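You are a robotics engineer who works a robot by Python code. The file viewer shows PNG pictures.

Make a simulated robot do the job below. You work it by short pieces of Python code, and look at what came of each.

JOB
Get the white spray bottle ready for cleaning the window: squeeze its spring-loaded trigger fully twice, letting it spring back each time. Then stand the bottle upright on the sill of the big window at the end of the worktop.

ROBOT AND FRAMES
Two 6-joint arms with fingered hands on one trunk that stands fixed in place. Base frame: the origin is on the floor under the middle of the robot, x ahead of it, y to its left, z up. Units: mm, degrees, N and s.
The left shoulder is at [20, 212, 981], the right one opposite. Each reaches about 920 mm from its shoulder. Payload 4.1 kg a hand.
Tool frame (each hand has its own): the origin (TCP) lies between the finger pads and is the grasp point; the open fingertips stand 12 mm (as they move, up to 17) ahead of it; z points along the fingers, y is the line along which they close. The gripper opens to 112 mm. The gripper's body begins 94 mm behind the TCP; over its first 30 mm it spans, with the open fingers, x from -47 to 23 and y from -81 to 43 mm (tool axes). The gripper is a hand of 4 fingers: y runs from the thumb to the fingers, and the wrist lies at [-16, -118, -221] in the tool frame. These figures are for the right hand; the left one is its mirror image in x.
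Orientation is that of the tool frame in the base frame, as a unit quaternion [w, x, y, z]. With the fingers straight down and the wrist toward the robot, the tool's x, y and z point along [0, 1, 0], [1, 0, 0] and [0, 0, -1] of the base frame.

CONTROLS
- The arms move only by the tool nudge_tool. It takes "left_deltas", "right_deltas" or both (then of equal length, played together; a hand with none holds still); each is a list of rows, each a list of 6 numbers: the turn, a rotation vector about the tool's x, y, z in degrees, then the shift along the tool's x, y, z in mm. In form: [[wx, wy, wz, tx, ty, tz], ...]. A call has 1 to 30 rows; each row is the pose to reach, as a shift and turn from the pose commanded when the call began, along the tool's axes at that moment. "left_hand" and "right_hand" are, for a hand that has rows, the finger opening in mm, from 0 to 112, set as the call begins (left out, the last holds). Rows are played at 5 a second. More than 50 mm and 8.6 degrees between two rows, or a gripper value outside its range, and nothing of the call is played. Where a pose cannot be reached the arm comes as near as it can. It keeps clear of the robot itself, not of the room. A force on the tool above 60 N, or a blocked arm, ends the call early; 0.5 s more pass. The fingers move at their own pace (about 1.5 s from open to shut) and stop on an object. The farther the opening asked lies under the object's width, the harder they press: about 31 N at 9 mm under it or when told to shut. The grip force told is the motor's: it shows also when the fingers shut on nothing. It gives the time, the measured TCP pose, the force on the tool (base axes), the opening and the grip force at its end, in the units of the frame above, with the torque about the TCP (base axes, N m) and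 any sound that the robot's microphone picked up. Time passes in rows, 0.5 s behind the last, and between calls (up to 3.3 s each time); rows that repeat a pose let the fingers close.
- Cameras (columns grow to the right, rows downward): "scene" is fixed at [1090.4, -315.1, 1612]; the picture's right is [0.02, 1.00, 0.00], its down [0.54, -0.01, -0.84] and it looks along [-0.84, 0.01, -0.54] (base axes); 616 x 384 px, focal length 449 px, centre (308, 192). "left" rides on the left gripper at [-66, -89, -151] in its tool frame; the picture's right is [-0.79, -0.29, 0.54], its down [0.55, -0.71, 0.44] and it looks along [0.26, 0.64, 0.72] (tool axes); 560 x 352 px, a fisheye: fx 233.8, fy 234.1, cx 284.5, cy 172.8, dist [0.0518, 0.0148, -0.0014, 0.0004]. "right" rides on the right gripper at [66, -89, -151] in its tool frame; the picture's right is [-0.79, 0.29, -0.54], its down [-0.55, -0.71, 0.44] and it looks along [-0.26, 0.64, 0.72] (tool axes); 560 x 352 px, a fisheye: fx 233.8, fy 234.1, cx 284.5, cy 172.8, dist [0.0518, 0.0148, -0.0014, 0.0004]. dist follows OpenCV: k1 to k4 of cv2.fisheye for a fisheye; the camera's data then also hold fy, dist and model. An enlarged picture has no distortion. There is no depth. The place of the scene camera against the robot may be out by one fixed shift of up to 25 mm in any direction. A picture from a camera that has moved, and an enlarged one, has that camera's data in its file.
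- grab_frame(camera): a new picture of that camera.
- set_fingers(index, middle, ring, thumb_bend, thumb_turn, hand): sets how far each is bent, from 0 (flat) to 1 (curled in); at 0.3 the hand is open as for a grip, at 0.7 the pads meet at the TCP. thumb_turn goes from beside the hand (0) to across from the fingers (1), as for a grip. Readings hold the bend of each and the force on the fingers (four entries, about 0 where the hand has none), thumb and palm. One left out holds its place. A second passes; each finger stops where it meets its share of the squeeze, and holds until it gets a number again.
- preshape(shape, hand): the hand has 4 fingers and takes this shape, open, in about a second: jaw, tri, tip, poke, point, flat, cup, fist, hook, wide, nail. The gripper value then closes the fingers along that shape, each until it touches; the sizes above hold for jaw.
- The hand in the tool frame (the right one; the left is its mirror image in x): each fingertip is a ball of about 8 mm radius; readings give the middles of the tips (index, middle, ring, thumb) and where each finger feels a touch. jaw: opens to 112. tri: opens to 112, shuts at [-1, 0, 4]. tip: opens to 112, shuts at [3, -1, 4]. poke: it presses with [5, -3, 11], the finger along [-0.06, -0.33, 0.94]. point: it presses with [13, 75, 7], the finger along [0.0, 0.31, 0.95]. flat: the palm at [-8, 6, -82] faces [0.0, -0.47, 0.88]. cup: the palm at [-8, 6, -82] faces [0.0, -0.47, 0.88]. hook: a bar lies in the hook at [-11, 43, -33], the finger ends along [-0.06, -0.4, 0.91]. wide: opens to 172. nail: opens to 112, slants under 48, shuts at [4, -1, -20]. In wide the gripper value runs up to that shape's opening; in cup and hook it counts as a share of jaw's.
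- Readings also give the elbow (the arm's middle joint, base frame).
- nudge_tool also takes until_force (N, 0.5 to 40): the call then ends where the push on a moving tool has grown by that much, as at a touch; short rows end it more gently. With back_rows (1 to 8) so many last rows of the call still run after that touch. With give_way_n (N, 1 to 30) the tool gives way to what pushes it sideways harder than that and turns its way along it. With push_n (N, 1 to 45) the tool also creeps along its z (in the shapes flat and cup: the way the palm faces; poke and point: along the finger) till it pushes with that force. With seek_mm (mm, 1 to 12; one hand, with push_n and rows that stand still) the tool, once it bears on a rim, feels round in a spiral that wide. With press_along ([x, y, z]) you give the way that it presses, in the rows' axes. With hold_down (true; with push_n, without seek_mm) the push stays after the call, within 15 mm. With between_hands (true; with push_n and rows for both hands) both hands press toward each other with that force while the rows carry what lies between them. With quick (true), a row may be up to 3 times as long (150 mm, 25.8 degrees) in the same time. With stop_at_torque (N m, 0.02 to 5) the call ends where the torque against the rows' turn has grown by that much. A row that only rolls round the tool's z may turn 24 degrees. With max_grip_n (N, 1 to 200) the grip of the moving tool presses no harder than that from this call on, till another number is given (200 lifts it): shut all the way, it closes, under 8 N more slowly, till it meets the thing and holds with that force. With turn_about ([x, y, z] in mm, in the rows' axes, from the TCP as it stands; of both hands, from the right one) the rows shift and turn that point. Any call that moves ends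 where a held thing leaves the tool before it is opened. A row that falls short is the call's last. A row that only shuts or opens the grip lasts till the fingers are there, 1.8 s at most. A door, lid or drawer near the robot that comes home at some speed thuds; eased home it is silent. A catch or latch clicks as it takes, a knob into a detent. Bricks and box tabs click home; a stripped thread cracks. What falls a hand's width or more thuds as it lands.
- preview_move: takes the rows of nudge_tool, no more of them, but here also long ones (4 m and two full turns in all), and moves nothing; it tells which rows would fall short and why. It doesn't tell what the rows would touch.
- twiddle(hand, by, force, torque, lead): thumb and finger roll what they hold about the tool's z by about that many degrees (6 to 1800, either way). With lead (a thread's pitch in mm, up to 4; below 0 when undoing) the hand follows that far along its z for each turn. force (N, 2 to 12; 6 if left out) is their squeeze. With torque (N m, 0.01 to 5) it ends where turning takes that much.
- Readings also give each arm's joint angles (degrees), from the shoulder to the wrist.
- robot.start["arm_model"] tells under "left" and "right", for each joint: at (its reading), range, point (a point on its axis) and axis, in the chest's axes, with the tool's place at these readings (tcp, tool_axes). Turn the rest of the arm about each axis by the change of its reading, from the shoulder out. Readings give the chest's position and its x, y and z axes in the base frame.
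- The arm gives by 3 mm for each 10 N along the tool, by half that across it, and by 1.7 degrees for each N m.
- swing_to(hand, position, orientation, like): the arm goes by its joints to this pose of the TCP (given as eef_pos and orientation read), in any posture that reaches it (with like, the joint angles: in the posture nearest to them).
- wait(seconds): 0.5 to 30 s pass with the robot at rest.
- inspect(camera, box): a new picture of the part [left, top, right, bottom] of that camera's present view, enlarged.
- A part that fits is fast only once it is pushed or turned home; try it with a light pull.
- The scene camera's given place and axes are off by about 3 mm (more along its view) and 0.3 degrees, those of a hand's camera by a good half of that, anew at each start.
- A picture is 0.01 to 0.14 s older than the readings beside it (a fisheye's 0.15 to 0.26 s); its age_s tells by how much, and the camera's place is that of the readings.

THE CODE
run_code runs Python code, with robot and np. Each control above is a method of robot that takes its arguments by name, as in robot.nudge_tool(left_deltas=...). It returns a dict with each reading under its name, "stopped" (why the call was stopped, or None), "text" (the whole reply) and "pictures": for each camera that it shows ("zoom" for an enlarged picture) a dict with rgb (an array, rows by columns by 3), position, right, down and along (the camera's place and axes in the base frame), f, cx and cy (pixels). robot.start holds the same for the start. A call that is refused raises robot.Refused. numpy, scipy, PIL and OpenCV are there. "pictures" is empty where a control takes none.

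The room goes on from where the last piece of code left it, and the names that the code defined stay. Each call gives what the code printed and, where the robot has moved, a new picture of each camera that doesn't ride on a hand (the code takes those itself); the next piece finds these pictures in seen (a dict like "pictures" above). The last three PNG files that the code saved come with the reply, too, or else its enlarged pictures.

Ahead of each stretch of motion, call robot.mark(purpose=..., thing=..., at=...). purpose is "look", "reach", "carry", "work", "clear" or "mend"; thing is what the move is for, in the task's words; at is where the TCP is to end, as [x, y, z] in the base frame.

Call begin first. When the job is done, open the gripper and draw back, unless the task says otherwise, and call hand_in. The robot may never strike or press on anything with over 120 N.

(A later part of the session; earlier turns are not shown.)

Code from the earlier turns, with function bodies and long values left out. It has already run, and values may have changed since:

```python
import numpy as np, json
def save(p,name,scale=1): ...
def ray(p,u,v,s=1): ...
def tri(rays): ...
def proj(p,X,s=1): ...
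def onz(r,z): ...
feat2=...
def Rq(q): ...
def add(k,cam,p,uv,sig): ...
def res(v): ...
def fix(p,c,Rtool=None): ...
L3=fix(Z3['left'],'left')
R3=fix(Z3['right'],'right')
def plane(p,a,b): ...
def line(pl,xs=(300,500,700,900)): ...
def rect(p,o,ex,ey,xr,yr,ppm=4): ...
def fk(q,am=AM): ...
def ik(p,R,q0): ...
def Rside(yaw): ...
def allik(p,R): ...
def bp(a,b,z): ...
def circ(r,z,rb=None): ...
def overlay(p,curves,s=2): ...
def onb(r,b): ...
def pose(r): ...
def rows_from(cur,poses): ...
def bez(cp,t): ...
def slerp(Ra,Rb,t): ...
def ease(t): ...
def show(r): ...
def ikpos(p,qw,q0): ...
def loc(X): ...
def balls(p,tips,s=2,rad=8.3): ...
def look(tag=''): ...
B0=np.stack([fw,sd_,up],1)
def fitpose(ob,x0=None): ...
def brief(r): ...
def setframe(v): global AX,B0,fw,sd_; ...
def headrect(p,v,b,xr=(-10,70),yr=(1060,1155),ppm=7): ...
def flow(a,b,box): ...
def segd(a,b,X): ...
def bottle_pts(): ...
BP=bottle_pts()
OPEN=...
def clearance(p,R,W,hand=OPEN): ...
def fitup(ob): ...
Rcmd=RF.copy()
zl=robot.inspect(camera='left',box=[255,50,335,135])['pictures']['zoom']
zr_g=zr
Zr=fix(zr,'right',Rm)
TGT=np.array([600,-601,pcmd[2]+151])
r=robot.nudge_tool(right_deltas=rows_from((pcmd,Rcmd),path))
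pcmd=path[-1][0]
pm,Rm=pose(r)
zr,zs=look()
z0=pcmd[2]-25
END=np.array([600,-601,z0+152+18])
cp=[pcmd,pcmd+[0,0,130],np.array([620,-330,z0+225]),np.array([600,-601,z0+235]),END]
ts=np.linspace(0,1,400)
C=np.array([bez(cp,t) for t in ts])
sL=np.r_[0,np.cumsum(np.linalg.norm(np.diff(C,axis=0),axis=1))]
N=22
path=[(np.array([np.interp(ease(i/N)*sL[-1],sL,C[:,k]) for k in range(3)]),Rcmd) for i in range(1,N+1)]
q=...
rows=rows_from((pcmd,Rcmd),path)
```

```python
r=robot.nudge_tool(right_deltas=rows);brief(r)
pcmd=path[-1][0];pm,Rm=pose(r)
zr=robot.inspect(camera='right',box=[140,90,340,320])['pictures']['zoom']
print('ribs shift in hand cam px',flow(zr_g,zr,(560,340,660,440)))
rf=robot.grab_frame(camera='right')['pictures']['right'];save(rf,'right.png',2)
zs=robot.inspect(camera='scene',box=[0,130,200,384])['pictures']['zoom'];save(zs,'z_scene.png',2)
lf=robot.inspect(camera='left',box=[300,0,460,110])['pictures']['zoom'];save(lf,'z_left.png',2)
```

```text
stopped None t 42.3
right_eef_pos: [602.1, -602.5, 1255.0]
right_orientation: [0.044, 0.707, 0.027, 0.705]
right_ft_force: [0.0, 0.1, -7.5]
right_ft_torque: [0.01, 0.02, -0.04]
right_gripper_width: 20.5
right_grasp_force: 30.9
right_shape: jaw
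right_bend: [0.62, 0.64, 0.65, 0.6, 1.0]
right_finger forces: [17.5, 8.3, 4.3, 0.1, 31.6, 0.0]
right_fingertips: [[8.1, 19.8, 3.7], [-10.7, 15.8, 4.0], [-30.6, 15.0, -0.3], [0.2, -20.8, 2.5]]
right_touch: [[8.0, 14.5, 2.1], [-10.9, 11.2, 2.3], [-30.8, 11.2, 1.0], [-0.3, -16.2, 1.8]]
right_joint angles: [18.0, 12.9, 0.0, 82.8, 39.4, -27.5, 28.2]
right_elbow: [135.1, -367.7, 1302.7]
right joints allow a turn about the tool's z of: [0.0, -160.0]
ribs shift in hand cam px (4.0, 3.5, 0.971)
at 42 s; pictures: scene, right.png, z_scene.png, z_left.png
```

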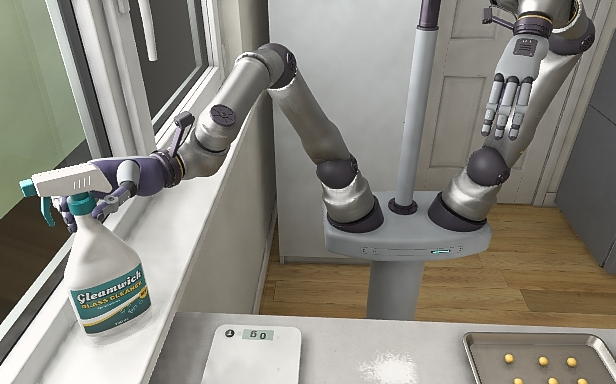

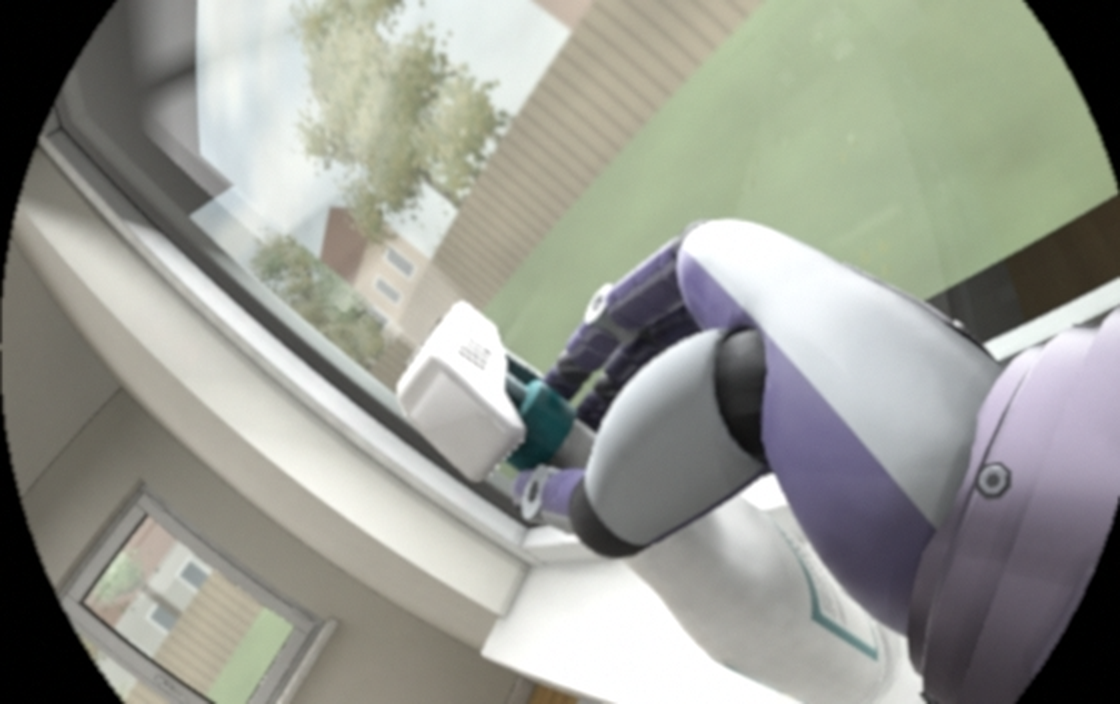

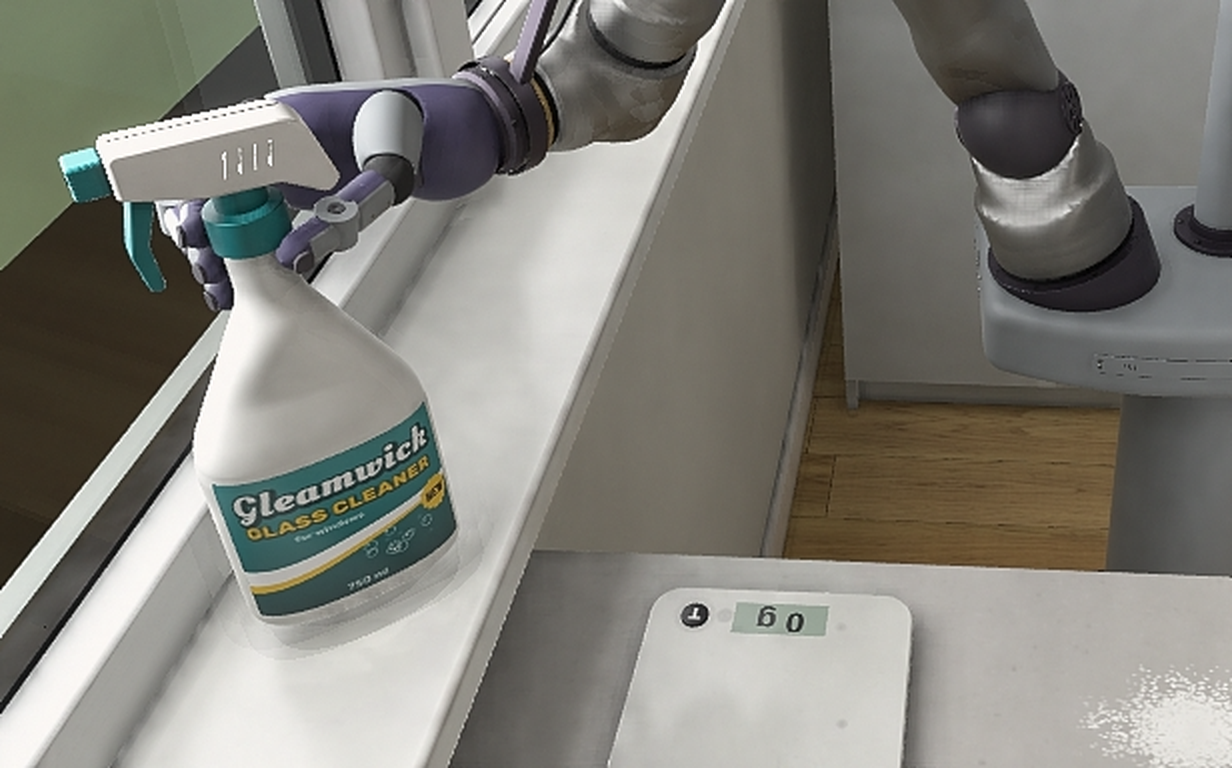

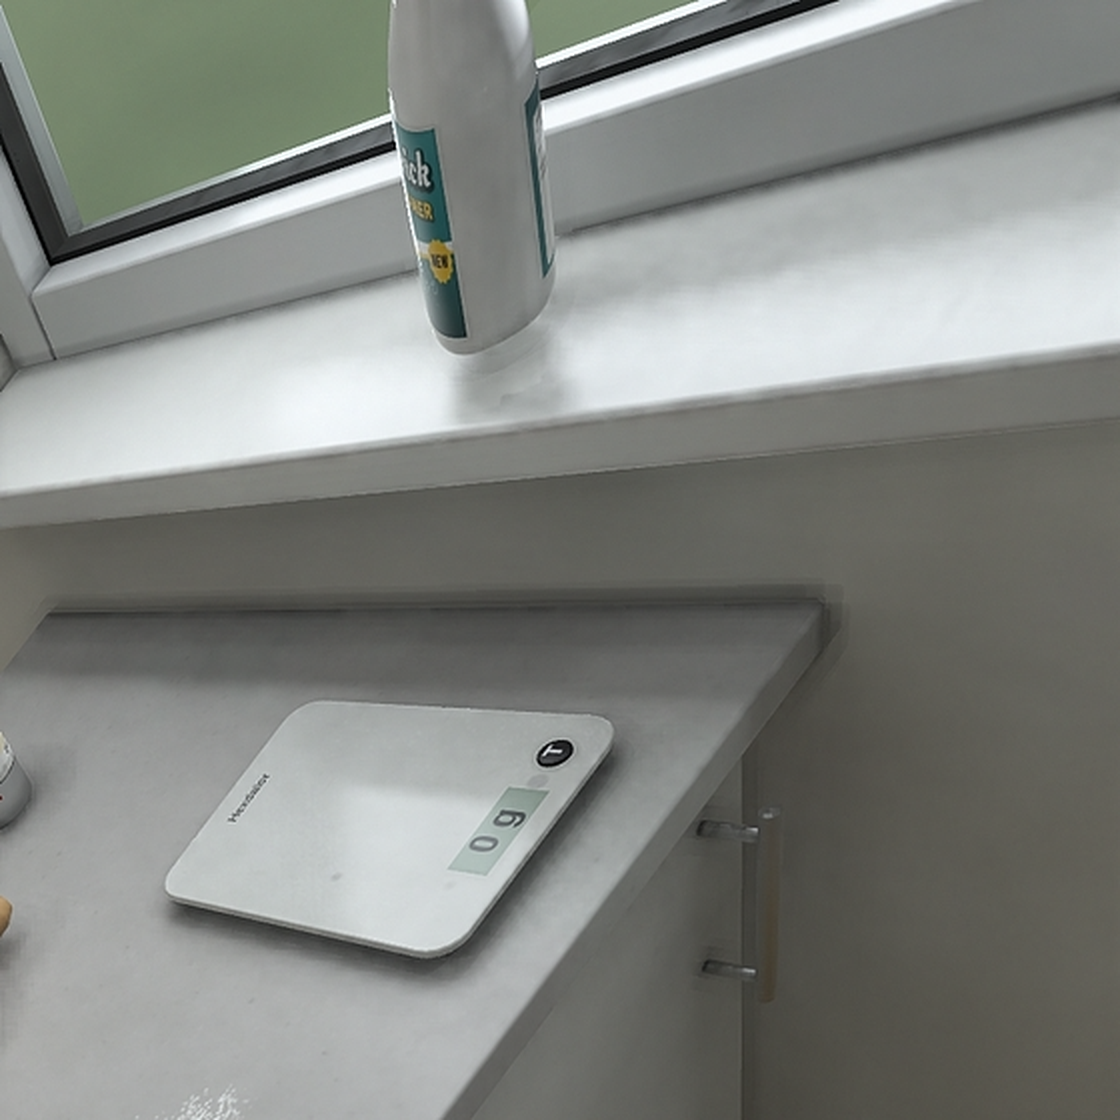

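```python
path=[(pcmd+[0,0,-h],Rcmd) for h in (4,8,12,15,18,20,22,24,26,28,30)]
r=robot.nudge_tool(right_deltas=rows_from((pcmd,Rcmd),path),until_force=6);brief(r)
pm,Rm=pose(r)
zs=robot.inspect(camera='scene',box=[0,160,200,370])['pictures']['zoom'];save(zs,'z_scene.png',2)
lf=robot.inspect(camera='left',box=[330,0,410,60])['pictures']['zoom'];save(lf,'z_left.png',2)
```

```text
stopped stopped in row 9 (right hand): the force on the tool changed by as much as was asked; the commanded pose now lies on the row's line, as far along as the tool got t 44.7
right_eef_pos: [600.7, -602.2, 1234.6]
right_orientation: [0.045, 0.707, 0.026, 0.705]
right_ft_force: [0.9, 0.2, -3.8]
right_ft_torque: [-0.05, 0.0, 0.03]
right_gripper_width: 20.4
right_grasp_force: 31.0
right_shape: jaw
right_bend: [0.62, 0.64, 0.65, 0.6, 1.0]
right_finger forces: [17.3, 8.1, 4.5, 0.1, 30.7, 0.0]
right_fingertips: [[8.1, 19.8, 3.7], [-10.7, 15.8, 4.0], [-30.6, 15.0, -0.3], [0.6, -20.6, 3.1]]
right_touch: [[8.8, 14.6, 4.0], [-10.9, 10.9, 3.2], [-30.2, 10.0, -0.2], [0.4, -16.1, 2.1]]
right_joint angles: [18.2, 13.6, 0.0, 86.6, 34.1, -31.0, 34.2]
right_elbow: [138.1, -369.1, 1298.8]
right joints allow a turn about the tool's z of: [10.0, -170.0]
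["stopped in row 9 (right hand): the force on the tool changed by as much as was asked; the commanded pose now lies on the row's line, as far along as the tool got"]
at 45 s; pictures: scene, z_scene.png, z_left.png
```

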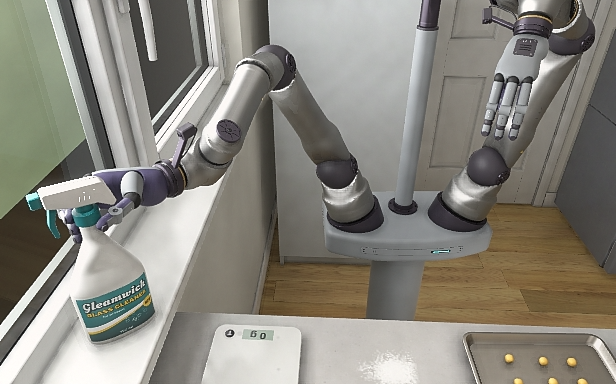

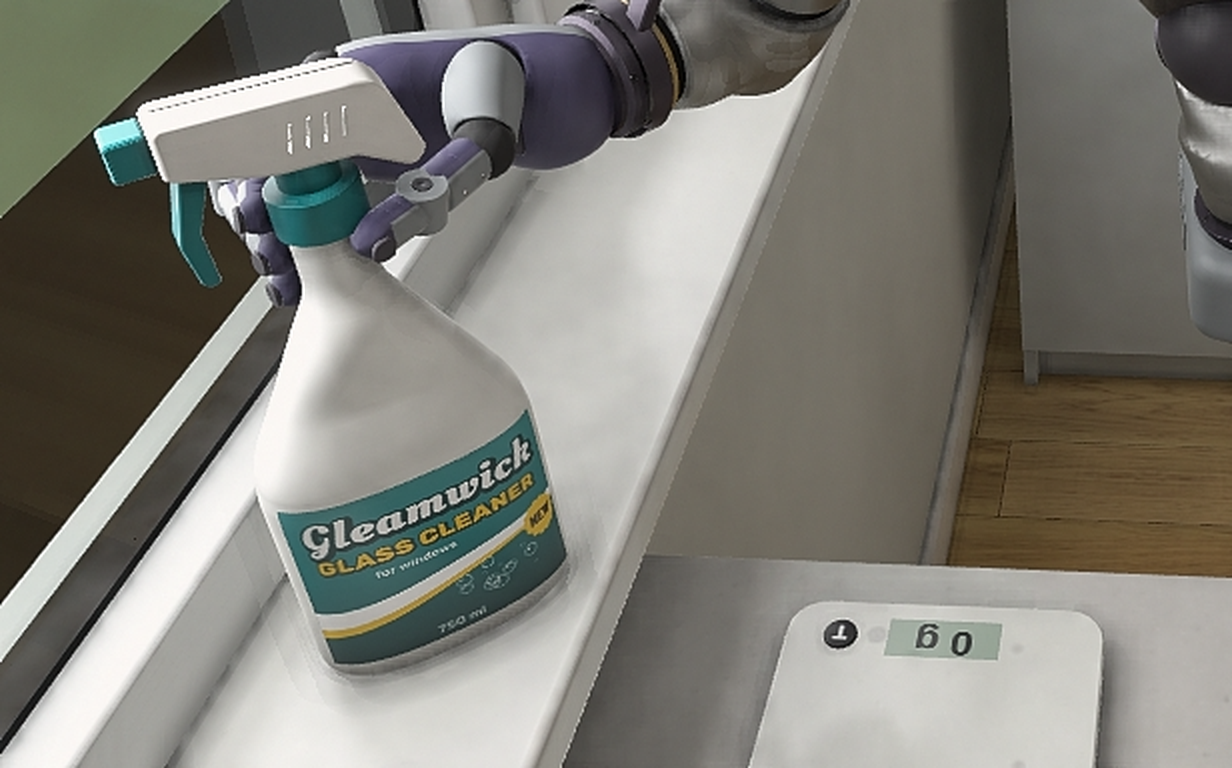

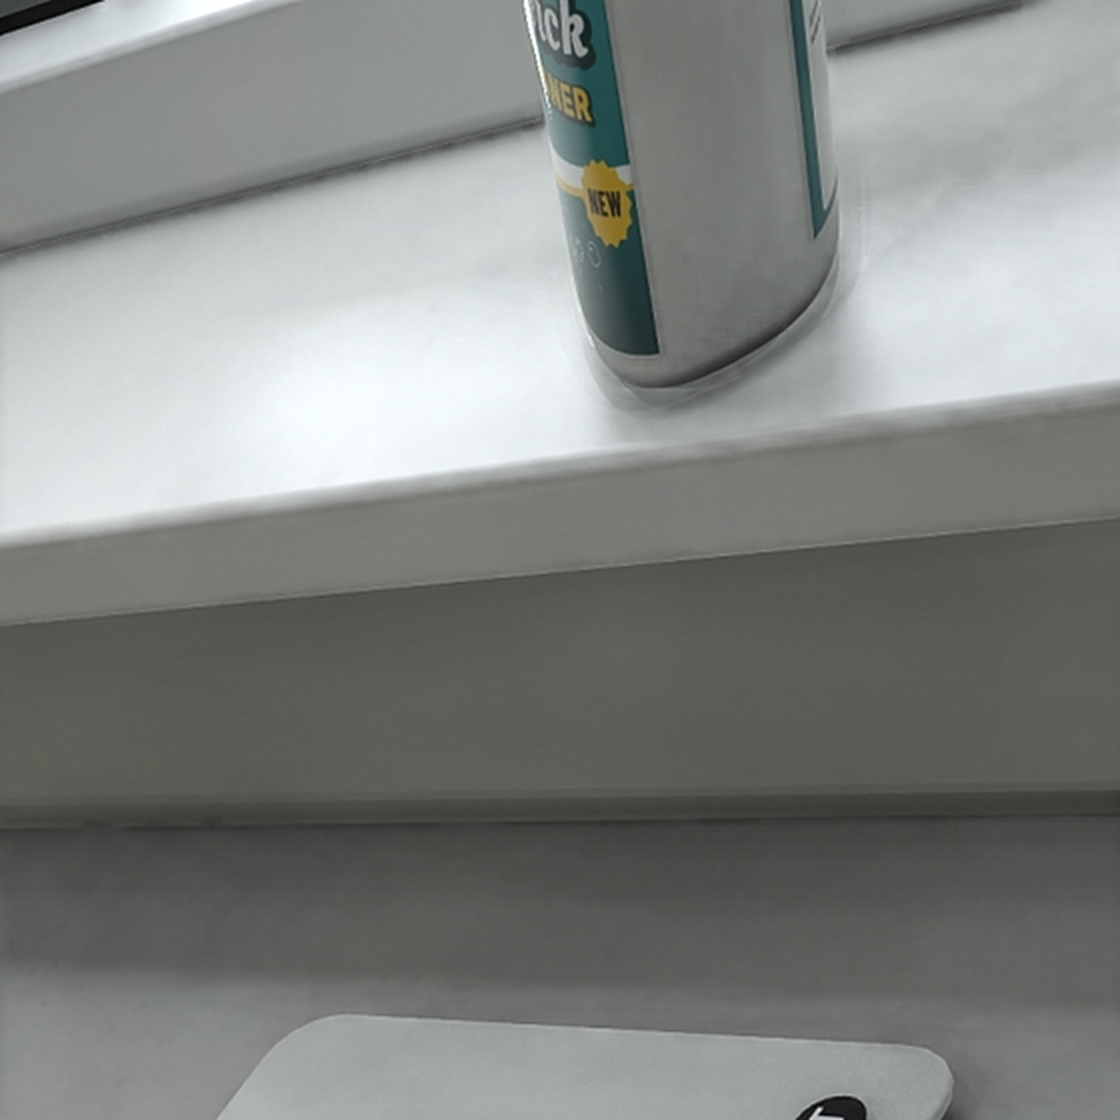

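```python
pc=np.array([600.5,-601.7,1234.4])
Wb=np.array([pc[0]+2.3,pc[1]+1.5,pc[2]-1084])+BP@B0.T
HALF={k:[((a[0],a[1]-(14 if a[1]>0 else -14)*(1 if a[2]>-20 else 0.5 if a[2]>-50 else 0),a[2]),rr) for a,rr in ch] for k,ch in OPEN.items()}
p0=pc+[0,0,-0.7]
cp=[p0,p0+[-95,3,0],p0+[-125,30,10],p0+[-130,130,25]]
N=9
path=[(p0,Rcmd)]*7+[(bez(cp,ease(i/N)),Rcmd) for i in range(1,N+1)]
q=np.array(r['right_joint angles'])
for p,R in path[6:]:
    q,e=ik(p,R,q);pts=fk(q)[2];print(p.round(),clearance(p,R,Wb,HALF),q.round(),'el',pts[3].round(),'wr',pts[5].round())
print(max(np.linalg.norm(a[0]-b[0]) for a,b in zip(path[:-1],path[1:])))
rows=rows_from((pc,Rcmd),path)
print(robot.preview_move(right_deltas=rows)['text'])
```

```text
[ 600. -602. 1234.] {'index': 14.2, 'middle': 16.5, 'ring': 27.4, 'thumb': 19.6} [ 18.  14.   0.  87.  34. -31.  34.] el [ 136. -369. 1299.] wr [ 383. -479. 1206.]
[ 591. -601. 1234.] {'index': 22.0, 'middle': 24.0, 'ring': 29.5, 'thumb': 20.4} [ 19.  12.   0.  89.  33. -32.  36.] el [ 128. -368. 1302.] wr [ 373. -479. 1206.]
[ 568. -599. 1234.] {'index': 32.9, 'middle': 37.3, 'ring': 39.0, 'thumb': 26.6} [ 19.   9.   0.  94.  31. -33.  38.] el [ 108. -364. 1310.] wr [ 350. -477. 1206.]
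[ 539. -594. 1236.] {'index': 49.6, 'middle': 52.4, 'ring': 55.8, 'thumb': 41.8} [ 20.   5.   0. 100.  29. -34.  41.] el [  82. -359. 1318.] wr [ 321. -471. 1208.]
[ 513. -582. 1239.] {'index': 67.6, 'middle': 69.6, 'ring': 73.5, 'thumb': 64.7} [ 19.   0.   0. 106.  29. -35.  41.] el [  56. -351. 1325.] wr [ 295. -459. 1211.]
[ 493. -562. 1243.] {'index': 74.1, 'middle': 78.6, 'ring': 87.6, 'thumb': 89.8} [ 17.  -4.   0. 110.  31. -37.  38.] el [  32. -343. 1330.] wr [ 275. -440. 1215.]
[ 480. -536. 1248.] {'index': 79.6, 'middle': 82.5, 'ring': 93.4, 'thumb': 115.8} [ 13.  -7.   0. 113.  37. -39.  33.] el [  11. -338. 1332.] wr [ 262. -413. 1220.]
[ 474. -506. 1253.] {'index': 88.6, 'middle': 89.1, 'ring': 98.7, 'thumb': 141.5} [  8.  -9.   0. 115.  43. -42.  27.] el [  -4. -336. 1332.] wr [ 256. -384. 1225.]
[ 471. -482. 1257.] {'index': 99.6, 'middle': 98.5, 'ring': 106.3, 'thumb': 162.5} [  3. -10.   0. 117.  48. -46.  22.] el [ -11. -338. 1331.] wr [ 253. -359. 1229.]
[ 470. -472. 1259.] {'index': 105.0, 'middle': 103.3, 'ring': 110.3, 'thumb': 170.9} [  1. -11.   0. 117.  49. -47.  20.] el [ -13. -339. 1330.] wr [ 253. -349. 1231.]
30.576401244413063
every row is in reach
right fingertips at the last pose, as now bent (base frame): [[475.0, -489.0, 1269.0], [475.0, -488.0, 1250.0], [471.0, -490.0, 1231.0], [475.0, -450.0, 1258.0]]
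at 45 s; pictures: scene
```

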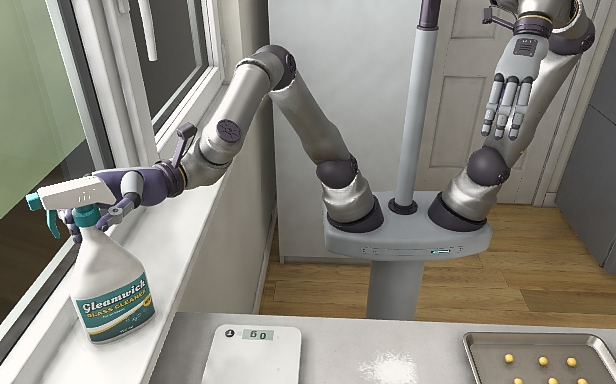

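```python
robot.mark(purpose="clear",thing="white spray bottle",at=[float(x) for x in path[-1][0].round(1)])
r=robot.nudge_tool(right_deltas=rows_from((pc,Rcmd),[(p0,Rcmd)]*5),right_hand=85);brief(r)
if r['right_gripper_width']>55 and max(r['right_finger forces'])<1:
    r=robot.nudge_tool(right_deltas=rows_from((p0,Rcmd),path[7:]));brief(r)
pm,Rm=pose(r)
zs=robot.inspect(camera='scene',box=[0,160,200,370])['pictures']['zoom'];save(zs,'z_scene.png',2)
rf=robot.grab_frame(camera='right')['pictures']['right'];save(rf,'right.png',2)
lf=robot.grab_frame(camera='left')['pictures']['left'];save(lf,'left.png',2)
```

```text
stopped None t 47.5
right_eef_pos: [603.6, -600.7, 1233.6]
right_orientation: [0.043, 0.707, 0.025, 0.705]
right_ft_force: [-0.6, 0.0, -0.5]
right_mean force: [-0.21, -0.09, 0.04]
right_ft_torque: [-0.01, 0.0, 0.0]
right_gripper_width: 85.4
right_grasp_force: 0.1
right_shape: jaw
right_bend: [0.39, 0.4, 0.4, 0.4, 0.99]
right_finger forces: [0.0, 0.0, 0.1, 0.0, 0.1, 0.0]
right_fingertips: [[10.7, 49.3, 4.6], [-11.1, 50.3, 4.4], [-32.9, 51.2, 0.5], [0.0, -51.0, 2.7]]
right_joint angles: [18.1, 13.8, 0.0, 86.6, 34.2, -31.2, 34.3]
right_elbow: [138.7, -371.0, 1299.1]
right joints allow a turn about the tool's z of: [10.0, -170.0]
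stopped None t 49.9
right_eef_pos: [473.3, -471.6, 1260.5]
right_orientation: [0.044, 0.708, 0.025, 0.705]
right_ft_force: [-0.3, 0.0, -0.3]
right_ft_torque: [-0.02, 0.01, 0.01]
right_gripper_width: 85.5
right_grasp_force: 0.0
right_shape: jaw
right_bend: [0.39, 0.4, 0.4, 0.4, 0.99]
right_finger forces: [0.1, 0.0, 0.0, 0.1, 0.0, 0.1]
right_fingertips: [[10.7, 49.3, 4.6], [-11.1, 50.3, 4.4], [-32.9, 51.2, 0.5], [0.0, -51.0, 2.7]]
right_joint angles: [0.5, -10.4, 0.0, 116.6, 49.5, -47.0, 20.0]
right_elbow: [-11.2, -340.7, 1332.1]
right joints allow a turn about the tool's z of: [60.0, -270.0]
at 50 s; pictures: scene, z_scene.png, right.png, left.png
```

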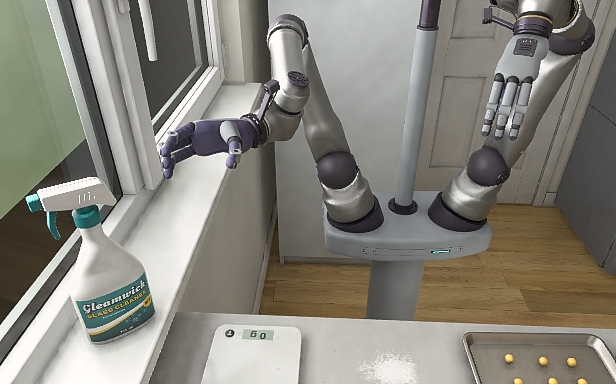

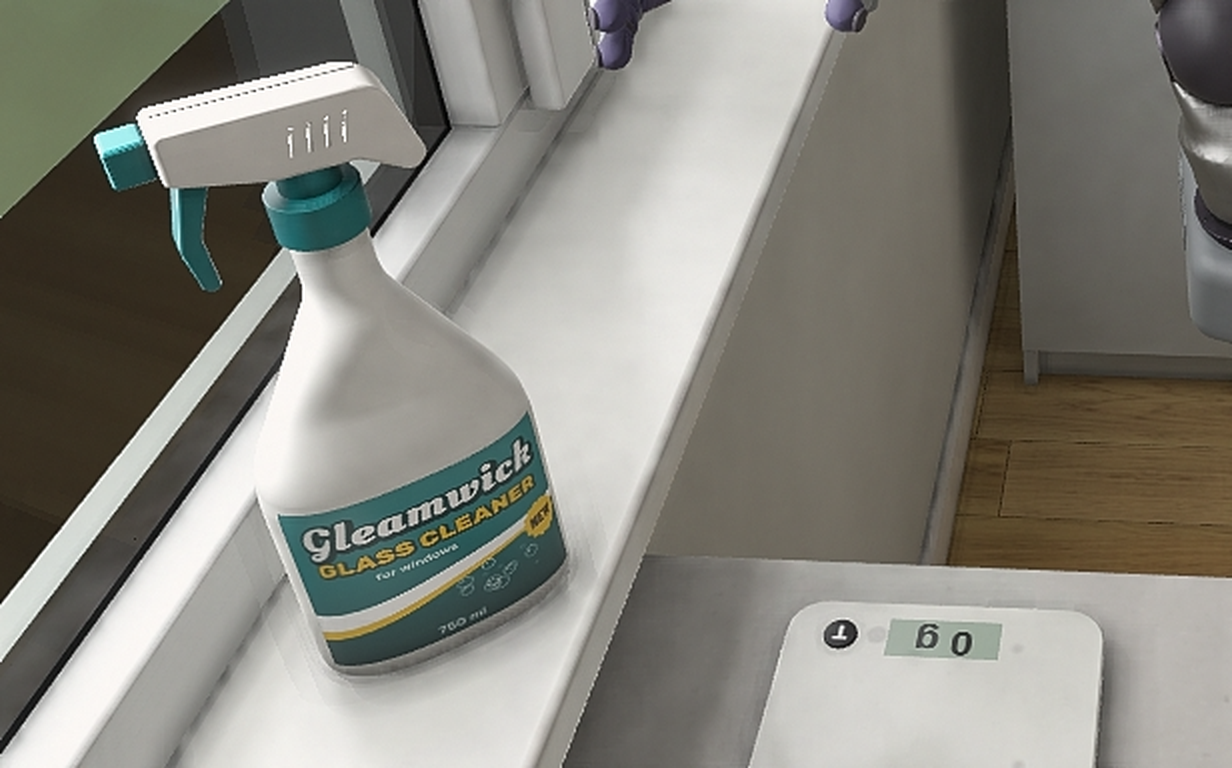

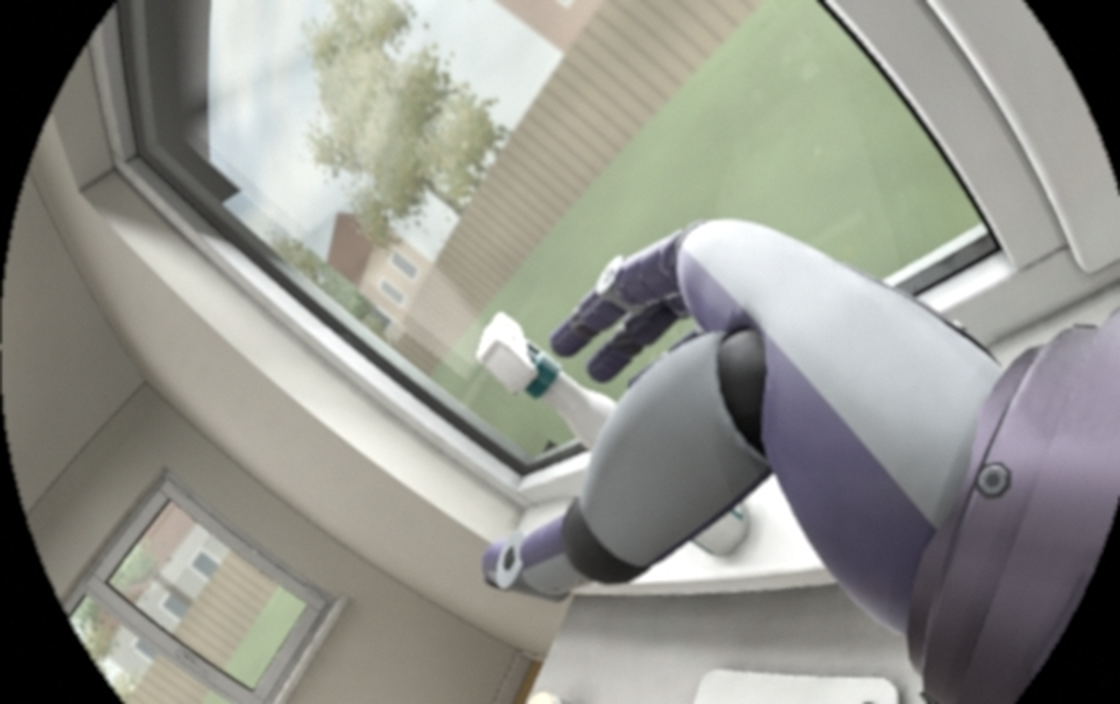

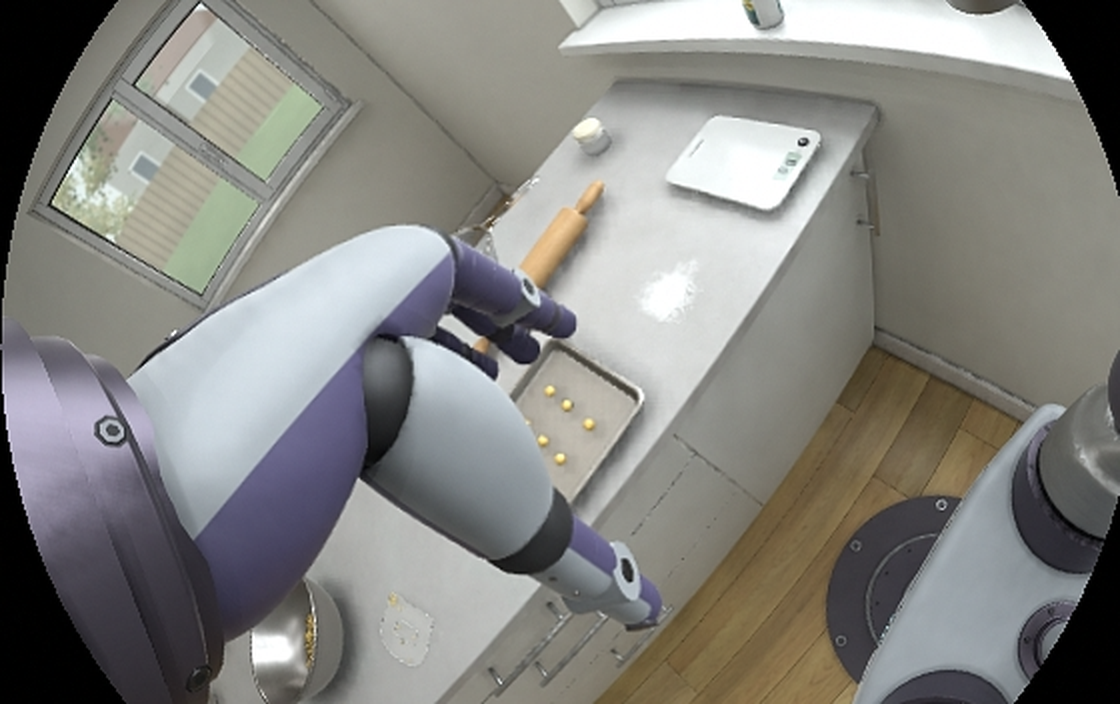

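Request:
hand_in()

```text
Handed in.
```

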